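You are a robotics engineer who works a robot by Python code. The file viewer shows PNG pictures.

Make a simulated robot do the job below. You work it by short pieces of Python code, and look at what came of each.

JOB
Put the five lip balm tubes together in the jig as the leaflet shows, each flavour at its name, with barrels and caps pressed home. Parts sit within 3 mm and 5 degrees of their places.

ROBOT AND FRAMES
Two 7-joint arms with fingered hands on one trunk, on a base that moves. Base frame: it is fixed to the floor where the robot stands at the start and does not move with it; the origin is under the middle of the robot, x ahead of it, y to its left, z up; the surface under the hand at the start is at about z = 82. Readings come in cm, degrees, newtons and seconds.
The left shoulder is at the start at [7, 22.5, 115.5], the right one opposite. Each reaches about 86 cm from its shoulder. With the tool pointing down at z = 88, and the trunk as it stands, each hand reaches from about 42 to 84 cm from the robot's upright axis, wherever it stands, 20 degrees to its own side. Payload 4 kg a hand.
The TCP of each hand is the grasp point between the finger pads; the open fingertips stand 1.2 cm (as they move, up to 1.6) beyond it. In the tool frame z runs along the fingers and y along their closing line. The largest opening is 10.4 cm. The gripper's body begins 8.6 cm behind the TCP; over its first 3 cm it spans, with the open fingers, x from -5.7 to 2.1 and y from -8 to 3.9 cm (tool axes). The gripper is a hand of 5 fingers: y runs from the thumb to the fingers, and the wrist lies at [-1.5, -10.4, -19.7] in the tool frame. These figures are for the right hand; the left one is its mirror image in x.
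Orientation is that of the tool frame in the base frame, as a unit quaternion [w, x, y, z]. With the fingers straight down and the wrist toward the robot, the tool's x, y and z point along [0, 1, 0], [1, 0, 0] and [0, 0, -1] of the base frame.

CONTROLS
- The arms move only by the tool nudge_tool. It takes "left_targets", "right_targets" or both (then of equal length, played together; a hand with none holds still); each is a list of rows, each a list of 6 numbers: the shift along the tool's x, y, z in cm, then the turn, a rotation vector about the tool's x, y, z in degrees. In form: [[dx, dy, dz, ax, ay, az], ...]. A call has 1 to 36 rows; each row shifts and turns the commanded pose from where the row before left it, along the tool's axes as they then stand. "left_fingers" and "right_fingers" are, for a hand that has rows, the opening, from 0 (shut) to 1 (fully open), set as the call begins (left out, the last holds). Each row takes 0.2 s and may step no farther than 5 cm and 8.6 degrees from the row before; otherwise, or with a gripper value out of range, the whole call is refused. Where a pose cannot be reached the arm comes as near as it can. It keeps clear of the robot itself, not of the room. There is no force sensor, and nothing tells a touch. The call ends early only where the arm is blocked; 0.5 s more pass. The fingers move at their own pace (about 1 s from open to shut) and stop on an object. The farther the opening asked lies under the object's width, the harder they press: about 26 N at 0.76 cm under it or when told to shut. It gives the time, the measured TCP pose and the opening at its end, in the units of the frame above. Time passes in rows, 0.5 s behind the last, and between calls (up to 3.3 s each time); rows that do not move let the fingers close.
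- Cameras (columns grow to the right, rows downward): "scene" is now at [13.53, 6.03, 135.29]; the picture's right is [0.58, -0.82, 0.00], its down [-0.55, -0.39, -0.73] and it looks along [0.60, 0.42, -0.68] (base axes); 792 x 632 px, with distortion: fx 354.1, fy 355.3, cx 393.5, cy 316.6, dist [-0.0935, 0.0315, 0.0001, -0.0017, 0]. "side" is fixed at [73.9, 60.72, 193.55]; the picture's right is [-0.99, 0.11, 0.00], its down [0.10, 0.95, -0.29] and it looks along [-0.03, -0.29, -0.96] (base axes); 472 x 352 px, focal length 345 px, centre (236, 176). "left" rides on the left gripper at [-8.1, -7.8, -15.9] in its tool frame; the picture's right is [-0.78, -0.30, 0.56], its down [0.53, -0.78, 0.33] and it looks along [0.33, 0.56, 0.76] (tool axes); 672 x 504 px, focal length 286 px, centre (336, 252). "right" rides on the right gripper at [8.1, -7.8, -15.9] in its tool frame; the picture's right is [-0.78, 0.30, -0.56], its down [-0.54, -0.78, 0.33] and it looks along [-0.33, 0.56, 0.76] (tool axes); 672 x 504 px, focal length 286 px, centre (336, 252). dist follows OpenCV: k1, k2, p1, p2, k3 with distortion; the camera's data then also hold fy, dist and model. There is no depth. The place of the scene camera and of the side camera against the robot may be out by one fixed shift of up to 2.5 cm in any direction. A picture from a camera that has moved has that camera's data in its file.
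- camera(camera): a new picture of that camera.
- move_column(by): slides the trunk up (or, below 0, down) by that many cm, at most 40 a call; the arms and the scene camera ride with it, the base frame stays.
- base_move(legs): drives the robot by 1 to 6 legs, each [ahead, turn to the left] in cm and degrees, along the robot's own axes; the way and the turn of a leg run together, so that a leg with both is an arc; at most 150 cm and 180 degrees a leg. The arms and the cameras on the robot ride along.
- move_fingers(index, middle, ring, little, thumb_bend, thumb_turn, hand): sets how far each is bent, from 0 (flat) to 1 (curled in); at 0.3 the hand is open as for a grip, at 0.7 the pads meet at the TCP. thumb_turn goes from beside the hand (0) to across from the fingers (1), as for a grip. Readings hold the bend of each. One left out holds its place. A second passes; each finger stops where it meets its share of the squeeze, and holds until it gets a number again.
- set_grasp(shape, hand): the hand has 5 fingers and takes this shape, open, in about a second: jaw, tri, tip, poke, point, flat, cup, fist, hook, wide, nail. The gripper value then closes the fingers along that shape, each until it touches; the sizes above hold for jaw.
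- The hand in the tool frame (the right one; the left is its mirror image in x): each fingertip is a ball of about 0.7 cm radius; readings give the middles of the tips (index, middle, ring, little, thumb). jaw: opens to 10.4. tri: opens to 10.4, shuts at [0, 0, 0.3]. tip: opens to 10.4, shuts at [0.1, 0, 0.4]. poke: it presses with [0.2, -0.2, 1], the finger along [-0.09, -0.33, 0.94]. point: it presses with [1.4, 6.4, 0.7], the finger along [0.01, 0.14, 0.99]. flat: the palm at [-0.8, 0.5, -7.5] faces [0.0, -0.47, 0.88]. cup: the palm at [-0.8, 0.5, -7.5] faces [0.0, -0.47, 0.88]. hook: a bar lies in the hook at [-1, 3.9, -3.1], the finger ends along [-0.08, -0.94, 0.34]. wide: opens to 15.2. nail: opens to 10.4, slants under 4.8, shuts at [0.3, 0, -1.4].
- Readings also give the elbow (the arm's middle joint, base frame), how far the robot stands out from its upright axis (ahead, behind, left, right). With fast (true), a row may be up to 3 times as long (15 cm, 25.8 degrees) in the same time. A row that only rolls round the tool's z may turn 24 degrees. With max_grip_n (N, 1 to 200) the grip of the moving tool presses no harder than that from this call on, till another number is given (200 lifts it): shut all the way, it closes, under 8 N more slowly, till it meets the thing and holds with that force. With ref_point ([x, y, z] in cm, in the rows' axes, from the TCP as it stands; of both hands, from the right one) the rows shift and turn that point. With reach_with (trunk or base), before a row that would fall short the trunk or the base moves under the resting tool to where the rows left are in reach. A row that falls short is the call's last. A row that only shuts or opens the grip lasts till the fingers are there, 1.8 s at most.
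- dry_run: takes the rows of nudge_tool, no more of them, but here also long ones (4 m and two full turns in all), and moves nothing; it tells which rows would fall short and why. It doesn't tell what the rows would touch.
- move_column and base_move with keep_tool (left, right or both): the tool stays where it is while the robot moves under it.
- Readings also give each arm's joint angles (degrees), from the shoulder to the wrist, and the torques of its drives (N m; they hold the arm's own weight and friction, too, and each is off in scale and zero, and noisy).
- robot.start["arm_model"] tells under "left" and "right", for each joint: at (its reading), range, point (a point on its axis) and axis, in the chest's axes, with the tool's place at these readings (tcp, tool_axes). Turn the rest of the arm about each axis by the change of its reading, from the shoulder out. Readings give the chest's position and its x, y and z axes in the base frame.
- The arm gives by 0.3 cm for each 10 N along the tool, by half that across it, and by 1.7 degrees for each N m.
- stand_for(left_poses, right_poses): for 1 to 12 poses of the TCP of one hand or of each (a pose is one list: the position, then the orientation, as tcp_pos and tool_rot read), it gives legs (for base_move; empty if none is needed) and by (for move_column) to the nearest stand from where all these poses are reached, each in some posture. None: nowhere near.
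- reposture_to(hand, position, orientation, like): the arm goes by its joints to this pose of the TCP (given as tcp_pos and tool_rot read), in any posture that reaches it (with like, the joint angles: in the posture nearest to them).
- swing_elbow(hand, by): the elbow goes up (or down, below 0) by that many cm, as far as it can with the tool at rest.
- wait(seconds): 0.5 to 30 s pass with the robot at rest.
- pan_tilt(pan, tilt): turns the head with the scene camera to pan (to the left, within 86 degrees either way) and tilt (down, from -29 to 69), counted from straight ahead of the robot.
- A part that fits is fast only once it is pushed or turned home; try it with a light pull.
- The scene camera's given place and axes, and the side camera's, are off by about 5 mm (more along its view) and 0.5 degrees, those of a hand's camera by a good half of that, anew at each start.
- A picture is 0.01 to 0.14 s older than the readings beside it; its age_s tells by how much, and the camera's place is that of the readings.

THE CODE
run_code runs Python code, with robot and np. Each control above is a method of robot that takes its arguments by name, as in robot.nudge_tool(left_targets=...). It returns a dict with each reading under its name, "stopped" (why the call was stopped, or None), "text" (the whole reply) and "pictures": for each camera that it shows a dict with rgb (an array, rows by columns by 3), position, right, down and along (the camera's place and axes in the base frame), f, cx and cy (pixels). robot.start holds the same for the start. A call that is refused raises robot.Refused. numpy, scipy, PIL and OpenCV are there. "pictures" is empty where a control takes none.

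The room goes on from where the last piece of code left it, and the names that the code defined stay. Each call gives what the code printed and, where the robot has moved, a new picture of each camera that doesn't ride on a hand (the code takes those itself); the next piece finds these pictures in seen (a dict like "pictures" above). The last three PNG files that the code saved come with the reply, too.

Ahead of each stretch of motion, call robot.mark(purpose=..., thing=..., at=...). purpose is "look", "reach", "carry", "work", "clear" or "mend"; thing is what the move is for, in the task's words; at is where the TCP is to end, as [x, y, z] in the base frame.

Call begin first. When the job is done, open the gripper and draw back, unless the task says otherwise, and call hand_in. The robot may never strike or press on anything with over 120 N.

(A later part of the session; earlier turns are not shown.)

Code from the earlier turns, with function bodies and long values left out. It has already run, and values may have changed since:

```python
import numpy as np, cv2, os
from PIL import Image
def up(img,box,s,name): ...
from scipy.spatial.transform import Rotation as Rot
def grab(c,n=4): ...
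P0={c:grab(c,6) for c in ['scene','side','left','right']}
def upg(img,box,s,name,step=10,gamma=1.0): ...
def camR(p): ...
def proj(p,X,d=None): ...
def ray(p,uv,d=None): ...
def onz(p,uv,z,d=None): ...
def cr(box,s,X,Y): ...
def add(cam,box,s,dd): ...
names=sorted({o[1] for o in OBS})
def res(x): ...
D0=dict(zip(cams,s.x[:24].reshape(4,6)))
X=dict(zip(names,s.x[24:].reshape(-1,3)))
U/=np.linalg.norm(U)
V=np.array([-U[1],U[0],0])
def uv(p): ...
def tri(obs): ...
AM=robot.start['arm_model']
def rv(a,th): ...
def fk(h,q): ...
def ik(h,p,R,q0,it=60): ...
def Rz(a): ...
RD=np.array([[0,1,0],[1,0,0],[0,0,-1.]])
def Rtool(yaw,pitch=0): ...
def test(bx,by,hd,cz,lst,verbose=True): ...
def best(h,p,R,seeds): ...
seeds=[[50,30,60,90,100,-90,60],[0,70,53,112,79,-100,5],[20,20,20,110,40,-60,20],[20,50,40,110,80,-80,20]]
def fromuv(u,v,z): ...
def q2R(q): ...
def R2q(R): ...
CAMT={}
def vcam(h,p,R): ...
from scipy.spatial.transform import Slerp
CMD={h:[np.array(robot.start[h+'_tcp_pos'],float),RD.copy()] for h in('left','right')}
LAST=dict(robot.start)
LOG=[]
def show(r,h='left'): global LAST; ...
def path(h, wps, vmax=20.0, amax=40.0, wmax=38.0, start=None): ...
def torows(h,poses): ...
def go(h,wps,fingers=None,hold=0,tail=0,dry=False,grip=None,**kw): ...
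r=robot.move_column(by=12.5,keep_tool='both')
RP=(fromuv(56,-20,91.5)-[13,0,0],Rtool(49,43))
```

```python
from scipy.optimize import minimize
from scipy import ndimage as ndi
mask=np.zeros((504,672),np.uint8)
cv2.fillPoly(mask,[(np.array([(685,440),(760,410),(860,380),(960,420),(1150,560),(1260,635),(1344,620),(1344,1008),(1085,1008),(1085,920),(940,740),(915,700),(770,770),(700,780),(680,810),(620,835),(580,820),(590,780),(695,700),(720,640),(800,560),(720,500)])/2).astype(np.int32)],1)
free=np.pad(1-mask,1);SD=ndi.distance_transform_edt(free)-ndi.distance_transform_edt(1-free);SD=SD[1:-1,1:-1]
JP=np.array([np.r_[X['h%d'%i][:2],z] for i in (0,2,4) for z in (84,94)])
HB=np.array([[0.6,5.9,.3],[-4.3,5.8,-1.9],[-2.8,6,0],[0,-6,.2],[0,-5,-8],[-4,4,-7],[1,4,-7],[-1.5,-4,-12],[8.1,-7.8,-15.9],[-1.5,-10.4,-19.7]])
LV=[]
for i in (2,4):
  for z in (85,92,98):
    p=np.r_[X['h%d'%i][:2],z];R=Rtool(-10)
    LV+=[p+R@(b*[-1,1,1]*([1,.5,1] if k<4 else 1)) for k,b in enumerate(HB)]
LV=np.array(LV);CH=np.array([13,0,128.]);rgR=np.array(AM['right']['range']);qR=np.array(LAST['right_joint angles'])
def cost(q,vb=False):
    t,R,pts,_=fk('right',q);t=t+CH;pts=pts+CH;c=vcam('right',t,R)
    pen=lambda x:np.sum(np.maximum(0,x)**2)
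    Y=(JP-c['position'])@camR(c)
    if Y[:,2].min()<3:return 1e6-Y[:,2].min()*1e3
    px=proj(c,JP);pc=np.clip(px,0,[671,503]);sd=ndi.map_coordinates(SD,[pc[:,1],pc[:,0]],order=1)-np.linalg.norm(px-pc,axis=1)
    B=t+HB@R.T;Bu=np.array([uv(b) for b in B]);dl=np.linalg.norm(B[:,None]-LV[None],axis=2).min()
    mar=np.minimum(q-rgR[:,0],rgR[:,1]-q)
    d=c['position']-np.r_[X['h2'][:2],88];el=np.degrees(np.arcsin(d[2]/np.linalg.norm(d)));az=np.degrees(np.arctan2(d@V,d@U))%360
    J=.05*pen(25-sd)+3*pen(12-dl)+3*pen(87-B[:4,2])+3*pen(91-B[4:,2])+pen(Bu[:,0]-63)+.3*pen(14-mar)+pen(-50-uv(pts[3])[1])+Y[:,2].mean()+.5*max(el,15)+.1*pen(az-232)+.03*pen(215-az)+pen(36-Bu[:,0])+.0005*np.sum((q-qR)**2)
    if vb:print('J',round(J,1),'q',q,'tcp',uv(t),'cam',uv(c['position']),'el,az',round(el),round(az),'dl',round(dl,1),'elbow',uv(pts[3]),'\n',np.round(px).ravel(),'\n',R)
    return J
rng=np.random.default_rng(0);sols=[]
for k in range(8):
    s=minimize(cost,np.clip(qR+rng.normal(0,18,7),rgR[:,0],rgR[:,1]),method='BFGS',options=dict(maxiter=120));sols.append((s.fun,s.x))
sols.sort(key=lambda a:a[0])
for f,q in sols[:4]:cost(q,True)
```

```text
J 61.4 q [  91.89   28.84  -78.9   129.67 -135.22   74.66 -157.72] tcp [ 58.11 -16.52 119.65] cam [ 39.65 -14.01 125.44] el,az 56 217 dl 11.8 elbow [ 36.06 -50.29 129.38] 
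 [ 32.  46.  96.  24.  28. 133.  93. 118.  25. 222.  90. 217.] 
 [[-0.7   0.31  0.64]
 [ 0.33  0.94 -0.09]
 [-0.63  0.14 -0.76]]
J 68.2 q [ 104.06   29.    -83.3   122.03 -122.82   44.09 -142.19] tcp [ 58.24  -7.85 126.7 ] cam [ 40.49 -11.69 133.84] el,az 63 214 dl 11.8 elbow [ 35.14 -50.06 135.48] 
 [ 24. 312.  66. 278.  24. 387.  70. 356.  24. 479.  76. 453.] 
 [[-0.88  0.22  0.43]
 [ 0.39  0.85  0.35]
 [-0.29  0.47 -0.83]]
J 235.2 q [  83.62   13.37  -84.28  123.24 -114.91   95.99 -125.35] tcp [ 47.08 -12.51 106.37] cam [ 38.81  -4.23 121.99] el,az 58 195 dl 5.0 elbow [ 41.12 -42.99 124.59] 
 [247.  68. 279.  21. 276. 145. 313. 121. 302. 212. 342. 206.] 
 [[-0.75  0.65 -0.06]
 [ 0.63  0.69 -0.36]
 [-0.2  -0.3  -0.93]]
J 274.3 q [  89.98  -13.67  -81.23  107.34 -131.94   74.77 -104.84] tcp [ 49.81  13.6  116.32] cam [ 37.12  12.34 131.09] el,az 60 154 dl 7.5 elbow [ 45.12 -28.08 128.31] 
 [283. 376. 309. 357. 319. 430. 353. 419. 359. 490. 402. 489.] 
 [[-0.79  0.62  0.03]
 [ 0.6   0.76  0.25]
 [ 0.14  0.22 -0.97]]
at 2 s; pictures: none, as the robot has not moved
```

```python
pT=fromuv(56,-20,95)-[13,0,0];RT=Rtool(49,43);C0=np.array([0,0,128.])
for s0 in [[10,40,-45,110,-27,10,65],[10,40,-45,110,-60,20,100],[30,45,-60,110,-150,20,-160],[10,40,-45,110,40,-20,0],[0,30,-30,110,60,-20,-30]]:
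    q,e,m=ik('right',pT-C0,RT,s0,100);print(q,round(e,2),round(m))
    ext=[]
    for a in np.linspace(0,1,21):
        t,R,pts,_=fk('right',qR+(q-qR)*a);B=np.array([uv(b) for b in t+C0+HB@R.T]);ext.append([B[:,0].max(),B[:,1].min(),B[:,1].max(),B[:,2].min(),uv(pts[3]+C0)[1],np.linalg.norm(t+C0-CMD['right'][0])])
    ext=np.array(ext);print('  umax',ext[::2,0],'\n  zmin',ext[::2,3],'\n  elbow v',ext[:,4].min())
```

```text
[ 24.75  46.17 -63.88 116.11 -25.17 -13.42  68.61] 0.0 28
  umax [64.59 60.79 56.73 54.16 52.39 50.87 51.85 51.26 48.8  49.17 48.83] 
  zmin [104.11  98.36  95.22  94.9   96.81  98.54  99.26  96.32  96.09  93.97  90.76] 
  elbow v -48.411262420401094
[ 41.51  49.39 -84.41 116.11 -50.05 -21.29 101.85] 0.0 28
  umax [64.59 61.95 58.82 55.52 52.53 52.63 52.73 51.26 48.19 48.82 48.84] 
  zmin [104.11  99.01  95.51  94.09  94.59  95.25  96.36  95.99  95.7   92.77  90.76] 
  elbow v -50.9242517061796
[  12.32   39.97  -47.79  116.12 -160.12   12.84 -164.19] 0.0 4
  umax [64.59 63.64 62.46 61.46 60.34 59.04 57.54 55.8  53.78 51.46 48.84] 
  zmin [104.11 101.15  98.8   96.89  95.15  93.7   92.51  91.6   90.98  90.69  90.76] 
  elbow v -44.80537506314457
[  8.35  36.86 -42.28 116.13  34.07 -15.    -1.52] 0.01 28
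  umax [64.59 58.55 53.72 52.87 52.08 49.64 51.75 53.05 51.43 51.41 48.83] 
  zmin [104.11  97.76  96.52  99.35 104.52 106.88 102.15  98.67  97.56  95.81  90.77] 
  elbow v -43.062054250992375
[  0.09  27.18 -29.63 116.11  53.16 -23.94 -29.17] 0.01 28
  umax [64.59 57.98 53.   52.28 52.13 50.46 53.12 54.72 54.35 52.95 48.83] 
  zmin [104.11  98.03  98.47 103.21 109.05 109.95 104.36 100.19  98.35  95.54  90.76] 
  elbow v -39.72090355323601
at 2 s; pictures: none, as the robot has not moved
```

```python
qR0=qR.copy();sols=[]
for k in range(4):
    qR=np.array([12.32,39.97,-47.79,112,-150,15,-155.])
    s=minimize(cost,qR+rng.normal(0,3,7),method='BFGS',options=dict(maxiter=200));sols.append((s.fun,s.x))
sols.sort(key=lambda a:a[0])
for f,q in sols[:2]:cost(q,True)
qT=sols[0][1];ext=[]
for a in np.linspace(0,1,11):
    t,R,pts,_=fk('right',qR0+(qT-qR0)*a);B=np.array([uv(b) for b in t+C0+HB@R.T]);ext.append([B[:,0].max(),B[:,2].min(),uv(pts[3]+C0)[1]])
print(np.array(ext).T)
t,R,_,_=fk('right',qT);print(np.array([uv(b) for b in t+CH+HB@R.T]))
```

```text
J 36.7 q [   8.91   44.52  -48.82  105.46 -150.27   -9.68 -158.71] tcp [ 54.97 -24.29  91.52] cam [ 36.59 -26.56  97.68] el,az 15 230 dl 12.4 elbow [ 10.14 -50.16 103.92] 
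 [ 24. 219.  43. 129.  92. 255. 116. 160. 171. 295. 201. 196.] 
 [[-0.7   0.59  0.41]
 [ 0.67  0.33  0.67]
 [ 0.26  0.74 -0.62]]
J 36.8 q [   8.5    44.61  -48.59  105.37 -150.09  -10.01 -157.31] tcp [ 54.82 -24.38  91.47] cam [ 36.51 -26.72  97.82] el,az 15 230 dl 12.6 elbow [  9.96 -50.14 103.92] 
 [ 24. 227.  39. 136.  93. 260. 114. 165. 172. 297. 199. 199.] 
 [[-0.69  0.61  0.4 ]
 [ 0.66  0.31  0.68]
 [ 0.29  0.73 -0.61]]
[[ 64.59  64.03  63.17  62.28  61.28  60.01  58.4   56.41  53.98  51.12  47.86]
 [104.11 100.54  97.66  95.63  93.61  91.75  90.16  88.83  87.82  87.18  86.96]
 [-38.73 -40.13 -41.33 -42.36 -43.21 -43.93 -44.52 -45.01 -45.42 -45.8  -46.15]]
[[ 58.77 -22.87  95.86]
 [ 59.65 -28.17  95.86]
 [ 60.22 -25.89  95.22]
 [ 51.13 -24.96  86.96]
 [ 46.92 -29.05  92.78]
 [ 55.3  -30.76  97.77]
 [ 53.   -26.52  99.08]
 [ 45.9  -32.24  95.61]
 [ 36.66 -26.59  97.74]
 [ 37.1  -37.03  95.65]]
at 2 s; pictures: none, as the robot has not moved
```

```python
cpos=t+R@CAMT['right'][0];R2=Rz(3.5)@R;t2=cpos+1.5*V+1.0*U-R2@CAMT['right'][0]
q2,e,m=ik('right',t2,R2,qT,100);print(q2,e,m,uv(t2+CH))
robot.mark(purpose='clear',thing='right hand away from the leaflet',at=[float(x) for x in t2+C0])
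r=robot.reposture_to(hand='right',position=[float(x) for x in t2+C0],orientation=[float(x) for x in R2q(R2)],like=[float(x) for x in q2])
CMD['right']=[t2+C0,R2];show(r,'right')
S1=grab('scene',4)
upg(S1['rgb'],(525,245,760,420),6,'a.png');
```

```text
[  14.45   43.02  -54.76  103.84 -150.21   -9.59 -157.91] 0.0003156834416785185 13.791958560679916 [ 55.8  -21.67  91.52]
t 5.4 stopped None | pos [46.63 -3.29 91.5 ] meas-cmd [-0.13  0.14 -0.02] rot [ 0.08  0.15 -0.12] w 10.37
   q [14.4, 43.2, -54.7, 104.0, -150.3, -9.6, -157.5] elbow [14.31, -43.85, 104.16] chest [0.04, -0.02, 128.01]
at 5 s; pictures: scene, side, a.png
```

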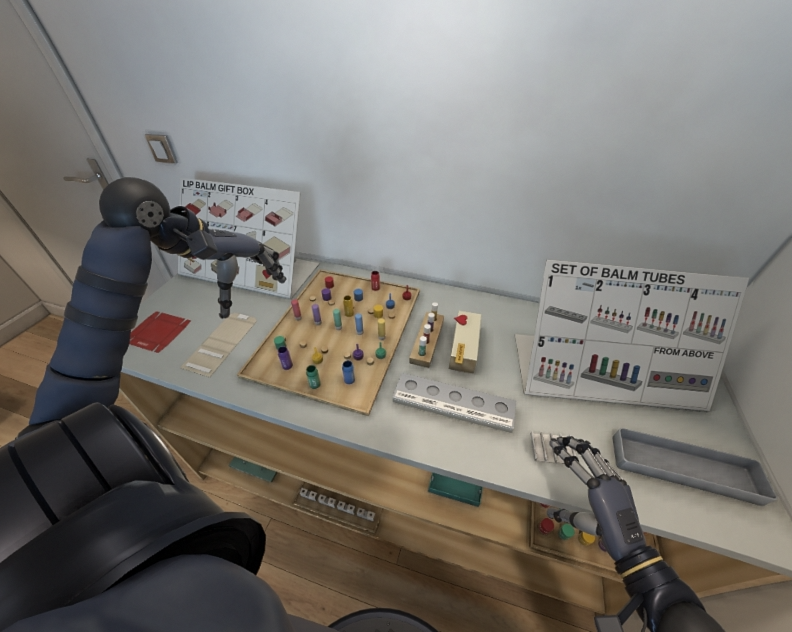

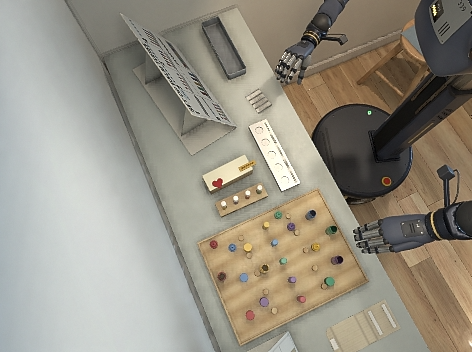

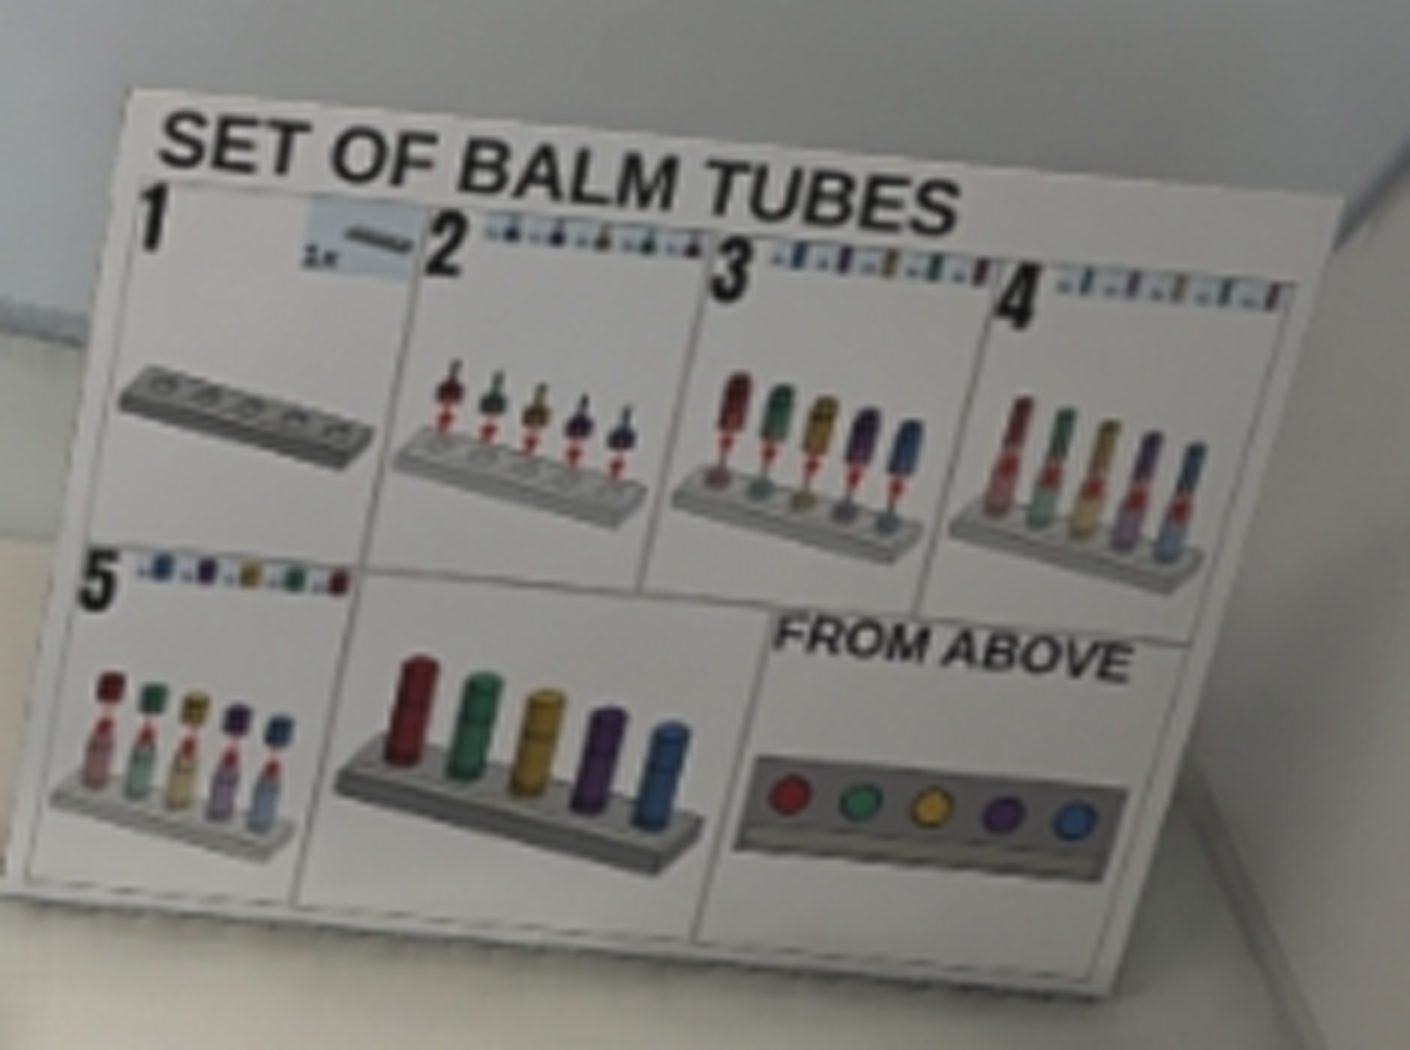

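```python
P1={'scene':S1,'right':grab('right',6),'left':grab('left',6)}
robot.mark(purpose='reach',thing='stand for the tray and the jig',at=[49.8,51.7,110.4])
r=robot.base_move(legs=[[13,0]])
print(r['robot x, y, heading'])
CMD['left'][0]=CMD['left'][0]+[13,0,0];CMD['right'][0]=CMD['right'][0]+[13,0,0]
show(r,'left');show(r,'right')
robot.mark(purpose='reach',thing='coconut base',at=[73.3,49.2,84.3])
r=robot.set_grasp(shape='tri',hand='left');show(r,'left');print(r['left_fingertips'],r['left_bend'])
P2={c:grab(c,6) for c in ['scene','side','left','right']}
upg(P2['left']['rgb'],(0,0,672,504),2,'a.png');upg(P2['right']['rgb'],(0,0,672,504),2,'b.png');
```

```text
[12.88, 0.13, 0.1]
t 7.1 stopped None | pos [ 50.07  51.73 110.35] meas-cmd [ 0.27  0.06 -0.11] rot [0.08 0.08 0.  ] w 10.39
   q [-11.0, 51.0, 52.1, 118.1, 66.6, -99.0, -4.2] elbow [17.66, 49.29, 108.6] chest [13.31, 0.05, 127.93]
t 7.1 stopped None | pos [60.08 -3.49 91.32] meas-cmd [ 0.32 -0.06 -0.2 ] rot [ 0.12  0.24 -0.07] w 10.37
   q [14.4, 43.0, -54.7, 103.8, -150.4, -9.6, -157.5] elbow [27.27, -43.77, 103.97] chest [13.31, 0.05, 127.93]
t 8.0 stopped None | pos [ 49.76  51.7  110.39] meas-cmd [-0.04  0.03 -0.07] rot [0. 0. 0.] w 10.22
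   q [-11.1, 51.0, 52.1, 118.1, 66.6, -99.0, -4.2] elbow [17.46, 49.15, 108.68] chest [13.11, 0.03, 128.05]
[[-0.79, 5.89, 0.28], [0.88, 5.92, 0.37], [2.49, -0.57, -5.26], [3.73, -0.87, -5.75], [0.02, -5.85, 0.24]] [0.31, 0.3, 0.93, 0.93, 0.3, 0.97]
at 8 s; pictures: scene, side, a.png, b.png
```

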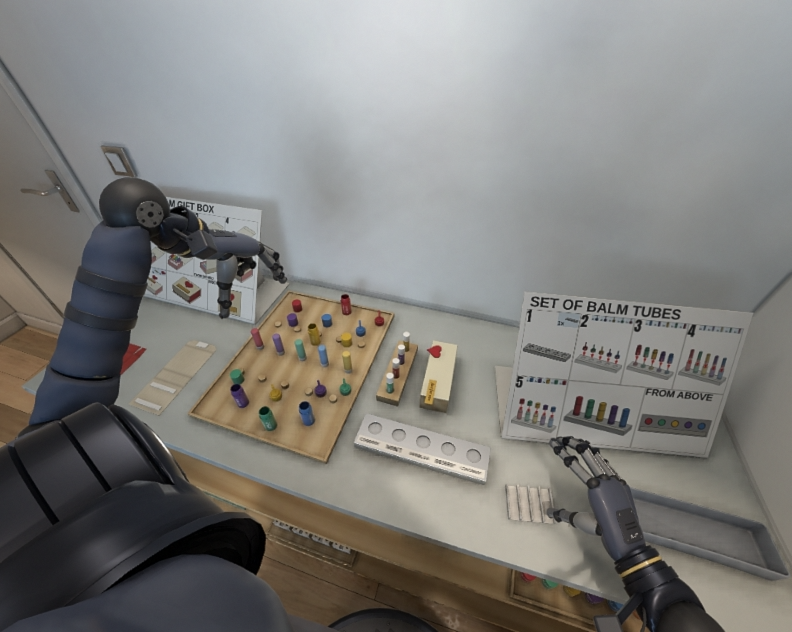

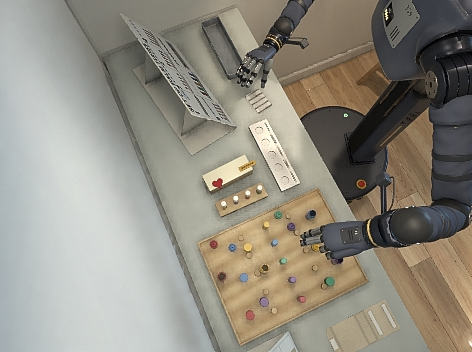

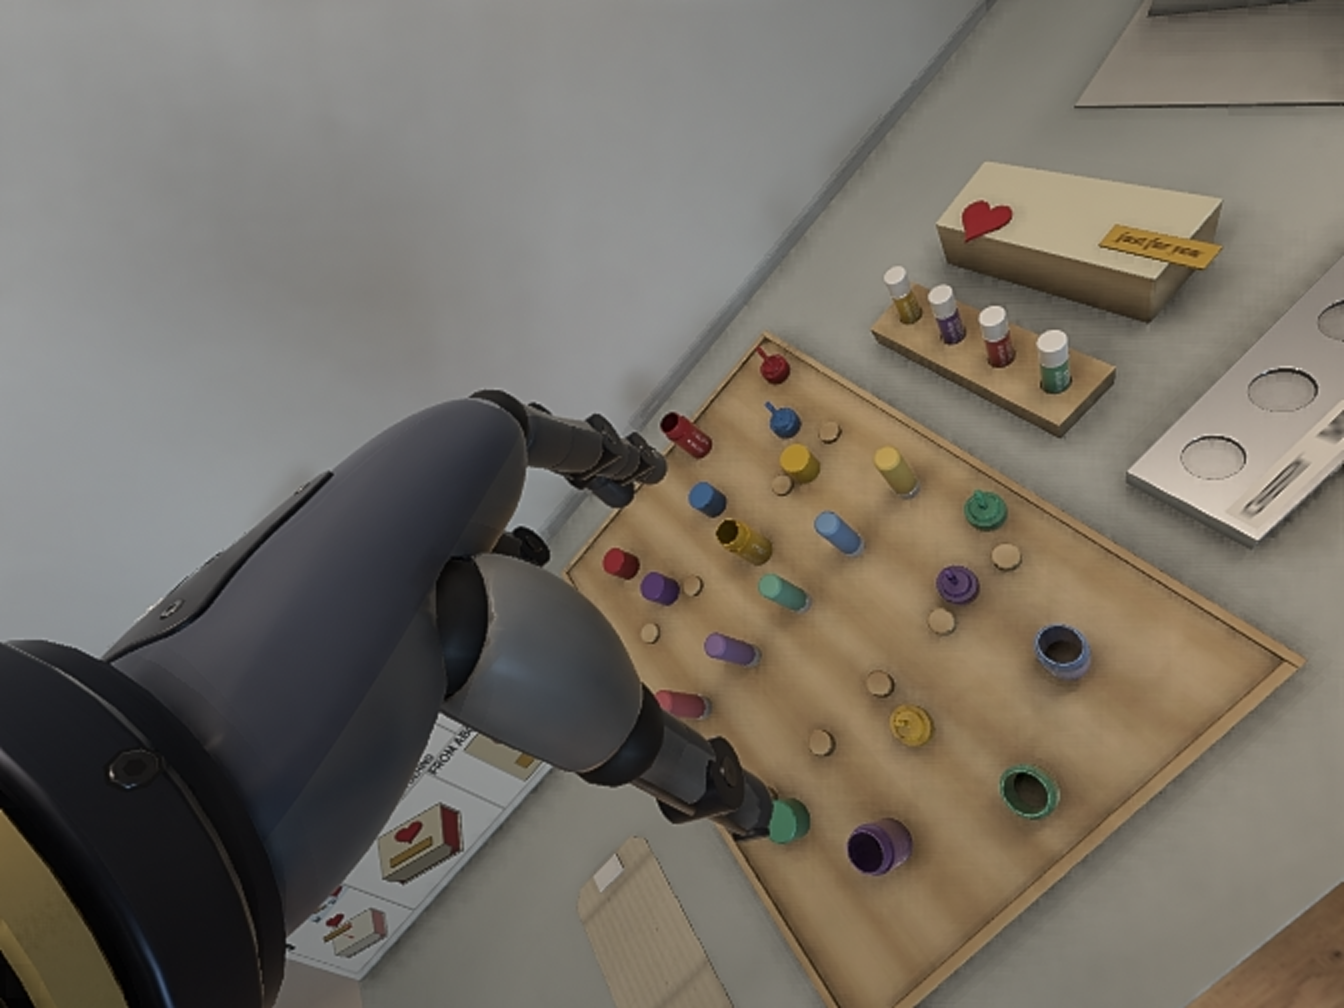

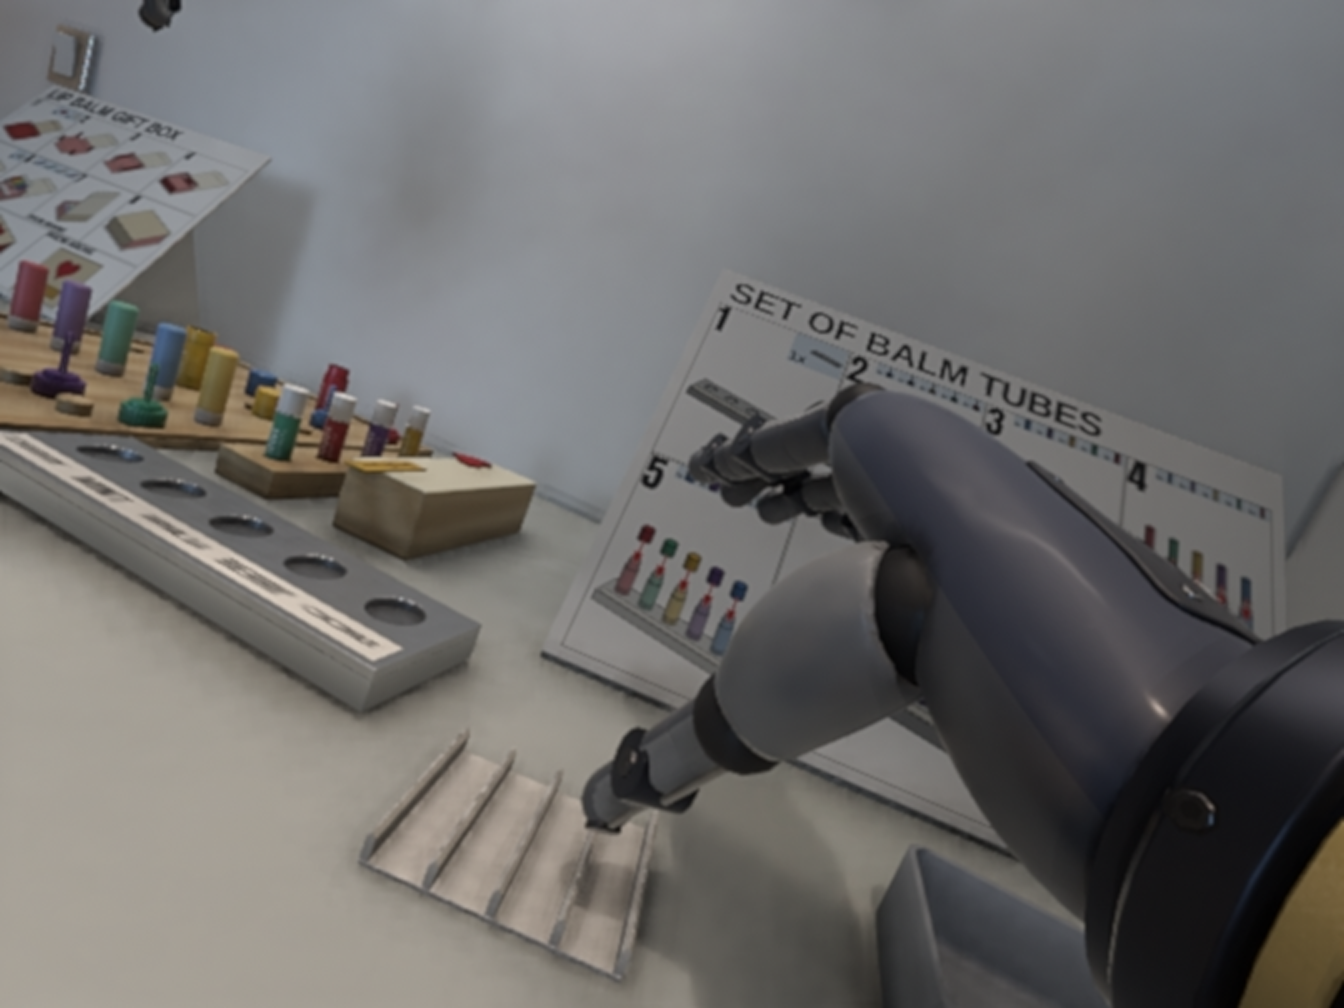

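```python
P2['left']=grab('left',12);P2['right']=grab('right',12)
upg(P2['right']['rgb'],(0,120,180,280),8,'a.png',gamma=.7);upg(P2['left']['rgb'],(400,210,580,450),6,'b.png',gamma=.8);upg(P1['right']['rgb'],(0,100,336,400),4,'c.png',gamma=.7);
```

```text
at 8 s; pictures: a.png, b.png, c.png
```

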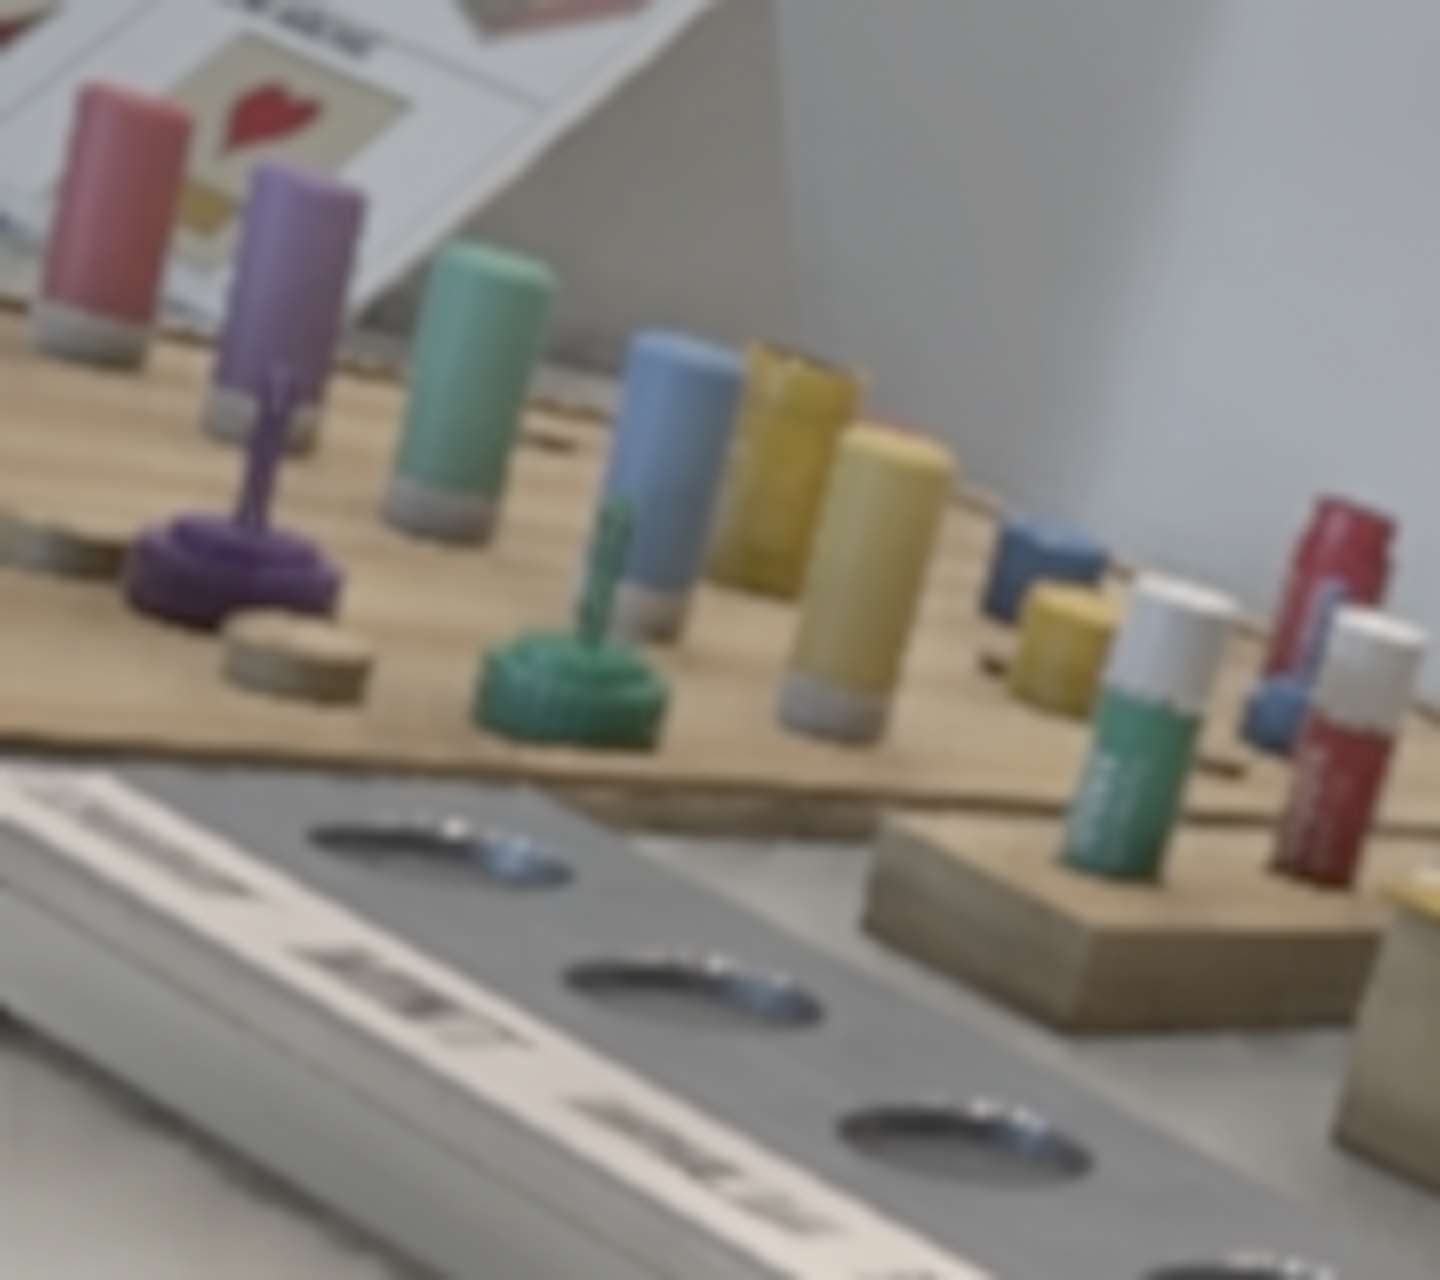

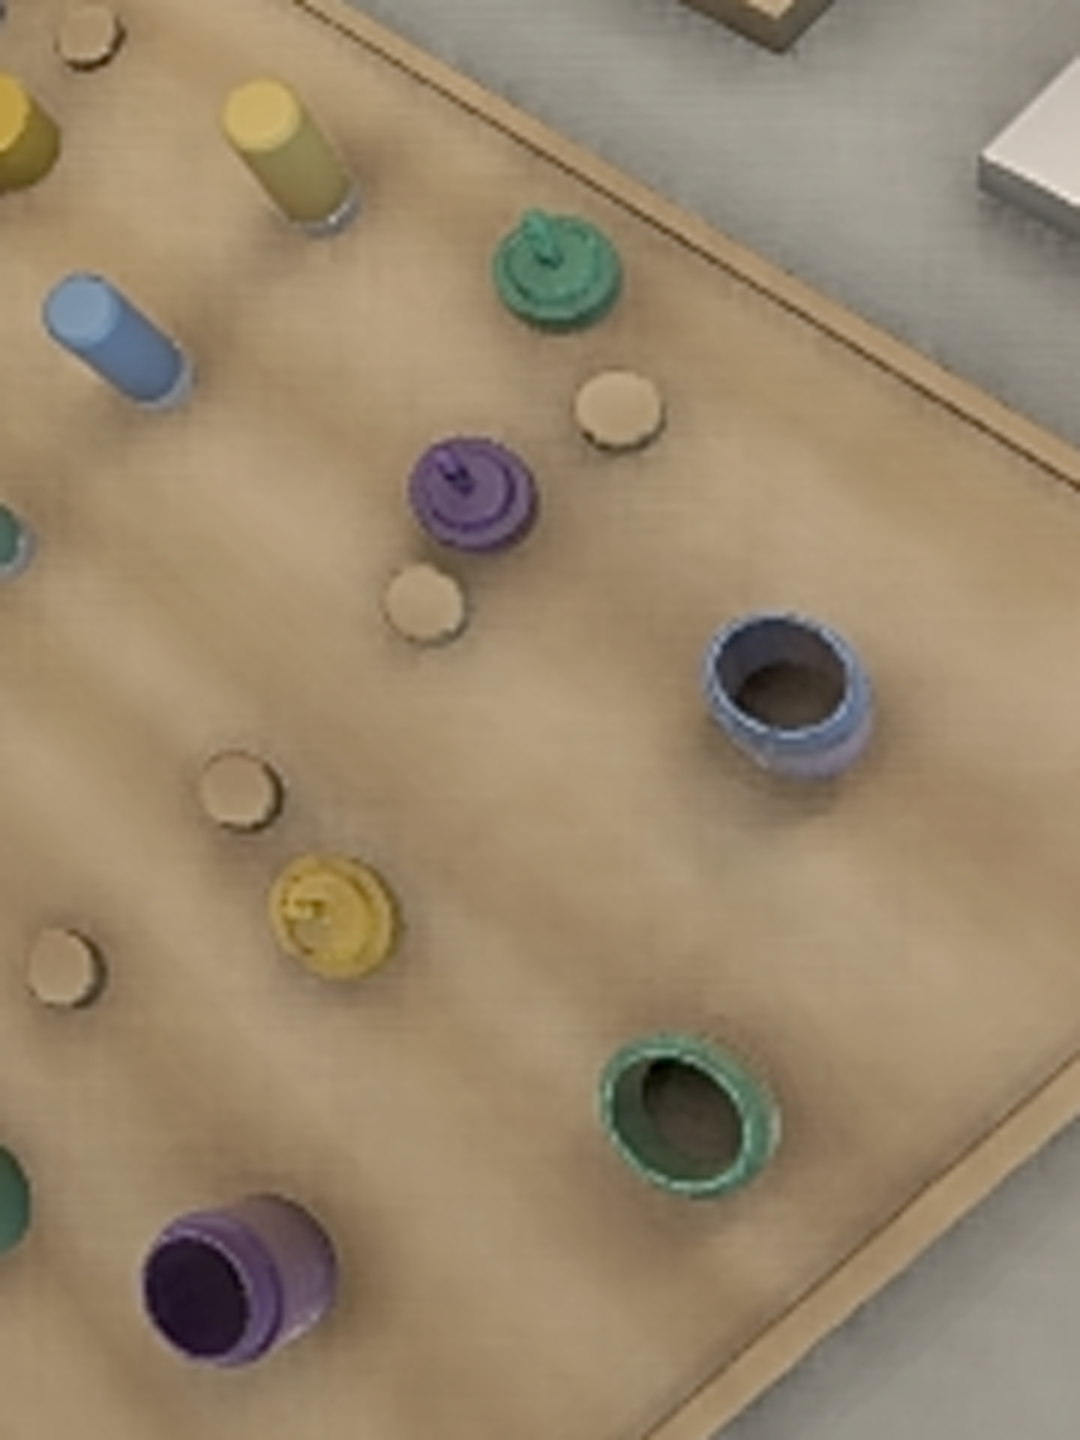

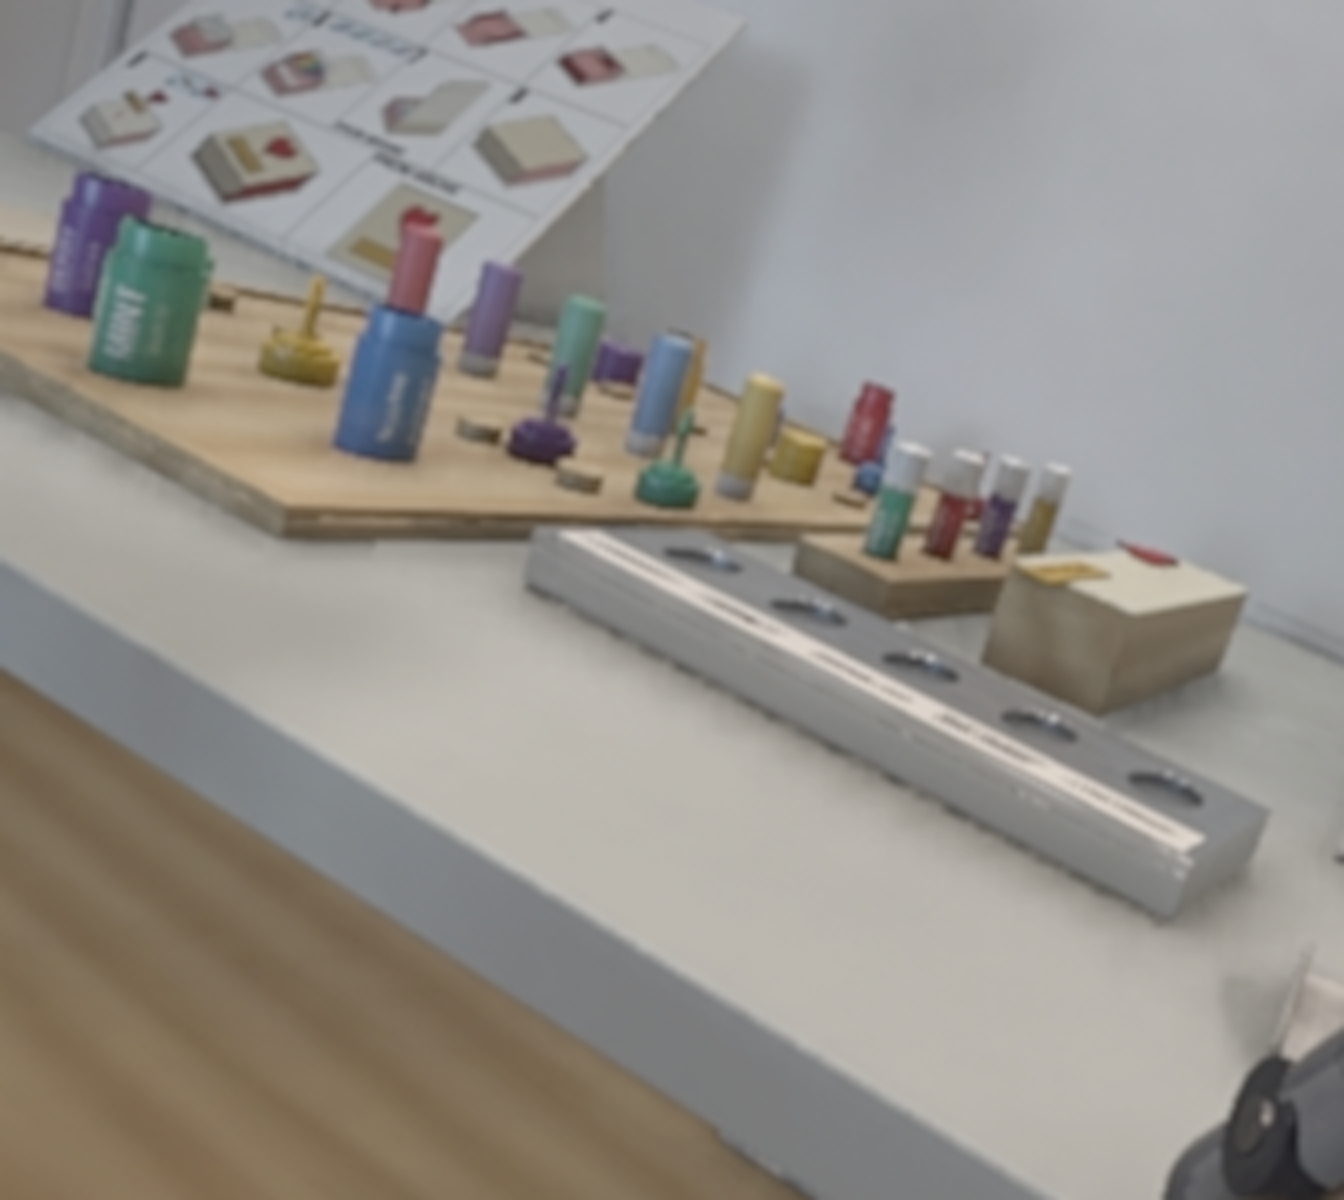

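```python
SH=dict(z0=0.,bR=1.35,bH=1.1,bR2=1.0,bH2=1.6,bR3=.22,bH3=4.45, aR=1.35,aH=4.85,aR2=1.15,aH2=5.75,aRi=1.03, sR=.92,sH=.9,sR2=.88,sH2=6.15, cR=1.35,cH=2.6, hR=1.47,hD=-.5,pR=.9,pH=.6)
SEG={'sp':[('bR','z0','bH'),('bR2','bH','bH2'),('bR3','bH2','bH3')],'ba':[('aR','z0','aH'),('aR2','aH','aH2')],'st':[('sR','z0','sH'),('sR2','sH','sH2')],'cap':[('cR','z0','cH')],'pg':[('pR','z0','pH')],'h':[('hR','z0','z0')]}
INNER={'cap':[('cR','cH')],'ba':[('aRi','aH2')],'pg':[('pR','pH')],'sp':[],'st':[],'h':[]}
def kind(n): return 'h' if n[0]=='h' else n.split('_')[0]
def circ(o,A,r,z,ang): return o+(np.c_[r*np.cos(ang),r*np.sin(ang),z+0*ang])@A.T
def hulls(p,d,k,o,A):
    a=np.linspace(0,2*np.pi,48,endpoint=False)
    return [cv2.convexHull(np.r_[proj(p,circ(o,A,SH[r],SH[za],a),d),proj(p,circ(o,A,SH[r],SH[zb],a),d)].astype(np.float32)) for r,za,zb in SEG[k]]
def campos(p,d): return np.array(p['position'])+(camR(p)@d[:3] if d is not None else 0)
def samples(p,d,k,o,A=np.eye(3),step=1.5,inner=True):
    H=hulls(p,d,k,o,A);cl=A.T@(campos(p,d)-o);az=np.arctan2(cl[1],cl[0]);dist=np.hypot(cl[0],cl[1]);out=[]
    def put(r,za,zb,t,ang,si,along):
        z=SH[za]*(1-t)+SH[zb]*t;q=proj(p,circ(o,A,SH[r],z,ang),d)
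        q2=proj(p,circ(o,A,SH[r],z+(.01 if along else 0),ang+(0 if along else .01)),d);tg=q2-q;tg/=np.linalg.norm(tg,axis=1)[:,None]+1e-12;nr=np.c_[tg[:,1],-tg[:,0]]
        cen=H[si][:,0].mean(0) if si>=0 else proj(p,o+A[:,2]*SH[za],d)[0]
        nr*=np.sign(np.sum(nr*(q-cen),1))[:,None]
        for i in range(len(q)):
            e=tuple(map(float,q[i]+.25*nr[i]))
            if si>=0 and any(cv2.pointPolygonTest(h,e,False)>0 for h in H):continue
            if si>=0 and any(cv2.pointPolygonTest(h,tuple(map(float,q[i]+2*nr[i])),False)>0 for h in H):continue
            out.append((r,za,zb,float(np.broadcast_to(t,ang.shape)[i]),ang[i],q[i],nr[i],si))
    sc=p['f']/np.linalg.norm(cl)*1.15
    for si,(r,za,zb) in enumerate(SEG[k]):
        n=max(6,int(2*np.pi*SH[r]*sc/step));a=np.linspace(0,2*np.pi,n,endpoint=False)
        put(r,za,za,0.,a,si,False)
        if zb!=za:
            put(r,zb,zb,0.,a,si,False)
            if dist>SH[r]*1.3:
                for sg in(1,-1):
                    an=az+sg*np.arccos(SH[r]/dist);e=proj(p,circ(o,A,SH[r],np.array([SH[za],SH[zb]]),np.array([an,an])),d);n=int(np.linalg.norm(e[1]-e[0])/step)
                    if n>0: put(r,za,zb,(np.arange(n)+.5)/n,np.full(n,an),si,True)
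    if inner and cl[2]>.6*dist+6:
        for r,z in INNER[k]:
            n=max(6,int(2*np.pi*SH[r]*sc/step));a=np.linspace(0,2*np.pi,n,endpoint=False)
            if k!='ba':a=a[np.cos(a-az)>.3]
            else:a=a[np.cos(a-az)>-.3]
            if len(a):put(r,z,z,0.,a,-1,False)
    return out,H
def prep(p):
    if 'F' not in p:
        im=p['rgb'].astype(np.float32);Y=im@np.float32([.299,.587,.114]);F=np.dstack([Y,1.6*(im[...,0]-Y),1.6*(im[...,2]-Y)])
        p['F']=[ndi.spline_filter(cv2.GaussianBlur(F[...,i],(0,0),.5),3) for i in range(3)]
    return p['F']
def edges(p,S,w=2.,thr=6):
    if not S:return []
    F=prep(p);q=np.array([s[5] for s in S]);n=np.array([s[6] for s in S]);t=np.arange(-w-.75,w+.76,.125)
    pts=q[:,None]+n[:,None]*t[None,:,None];Hh,W=p['rgb'].shape[:2]
    Pf=np.stack([ndi.map_coordinates(f,[pts[...,1],pts[...,0]],order=3,prefilter=False,mode='nearest') for f in F],-1)
    G=np.linalg.norm(Pf[:,8:]-Pf[:,:-8],axis=2);tt=t[4:-4];out=[]
    for i in range(len(S)):
        if not(3<q[i,0]<W-4 and 3<q[i,1]<Hh-4):continue
        g=G[i];pk=[j for j in range(1,len(g)-1) if g[j]>=g[j-1] and g[j]>g[j+1] and g[j]>thr]
        if not pk:continue
        j=max(pk,key=lambda j:g[j]*np.exp(-.5*(tt[j]/w)**2));o=tt[j]+.125*.5*(g[j-1]-g[j+1])/(g[j-1]-2*g[j]+g[j+1])
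        out.append((S[i],q[i]+n[i]*o,min(1,g[j]/25)))
    return out
for nm,PP in(('P1',P1),('P2',P2)):
    for h in('left','right'):print(nm,h,PP[h]['position'],camR(PP[h])[:,2])
ZT=83.15;ZJ=84.6
OBJ={n:X[n][:2].copy() for n in names if n.split('_')[0] in('sp','ba','st','cap')}
for i,pt in enumerate([(365,797),(414,903),(463,1011),(514,1120),(565,1236),(649,665),(701,765),(754,870),(808,978),(863,1089)]):
    OBJ['pg_%d'%i]=onz(P0['side'],cr((180,105),6,*pt),ZT+.6,D0['side'])[:2]
for i in range(5):OBJ['h%d'%i]=X['h%d'%i][:2].copy()
def org(n): return np.r_[OBJ[n],ZJ if n[0]=='h' else ZT]
def overlay(p,d,box,s,name,objs=None,extra=[],gamma=.8,pts=[]):
    im=upg(p['rgb'],box,s,name,gamma=gamma)
    L=[(kind(n),org(n),np.eye(3)) for n in (OBJ if objs is None else objs)]+list(extra)
    f=lambda q:tuple(np.round((np.array(q)-box[:2]+.5)*s-.5).astype(int).tolist())
    for k,o,A in L:
        if (o-p['position'])@p['along']<5:continue
        q=proj(p,o,d)[0]
        if not(box[0]-60<q[0]<box[2]+60 and box[1]-60<q[1]<box[3]+60):continue
        for sm in samples(p,d,k,o,A,step=1.2)[0]:cv2.circle(im,f(sm[5]),1,(0,255,255),-1)
    for q in pts:cv2.circle(im,f(q),2,(255,0,0),-1)
    Image.fromarray(im).save(name);return im
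overlay(P2['left'],D0['left'],(280,150,672,450),4,'a.png');overlay(P2['right'],D0['right'],(0,120,250,330),6,'b.png');overlay(P2['scene'],D0['scene'],(210,280,500,480),5,'c.png');
```

```text
P1 left [ 28.82  43.81 126.43] [ 0.56  0.33 -0.76]
P1 right [ 30.52 -12.37  97.87] [ 0.84  0.52 -0.15]
P2 left [ 41.95  43.75 126.39] [ 0.56  0.33 -0.76]
P2 right [ 43.51 -12.35  97.8 ] [ 0.84  0.52 -0.15]
at 8 s; pictures: a.png, b.png, c.png
```

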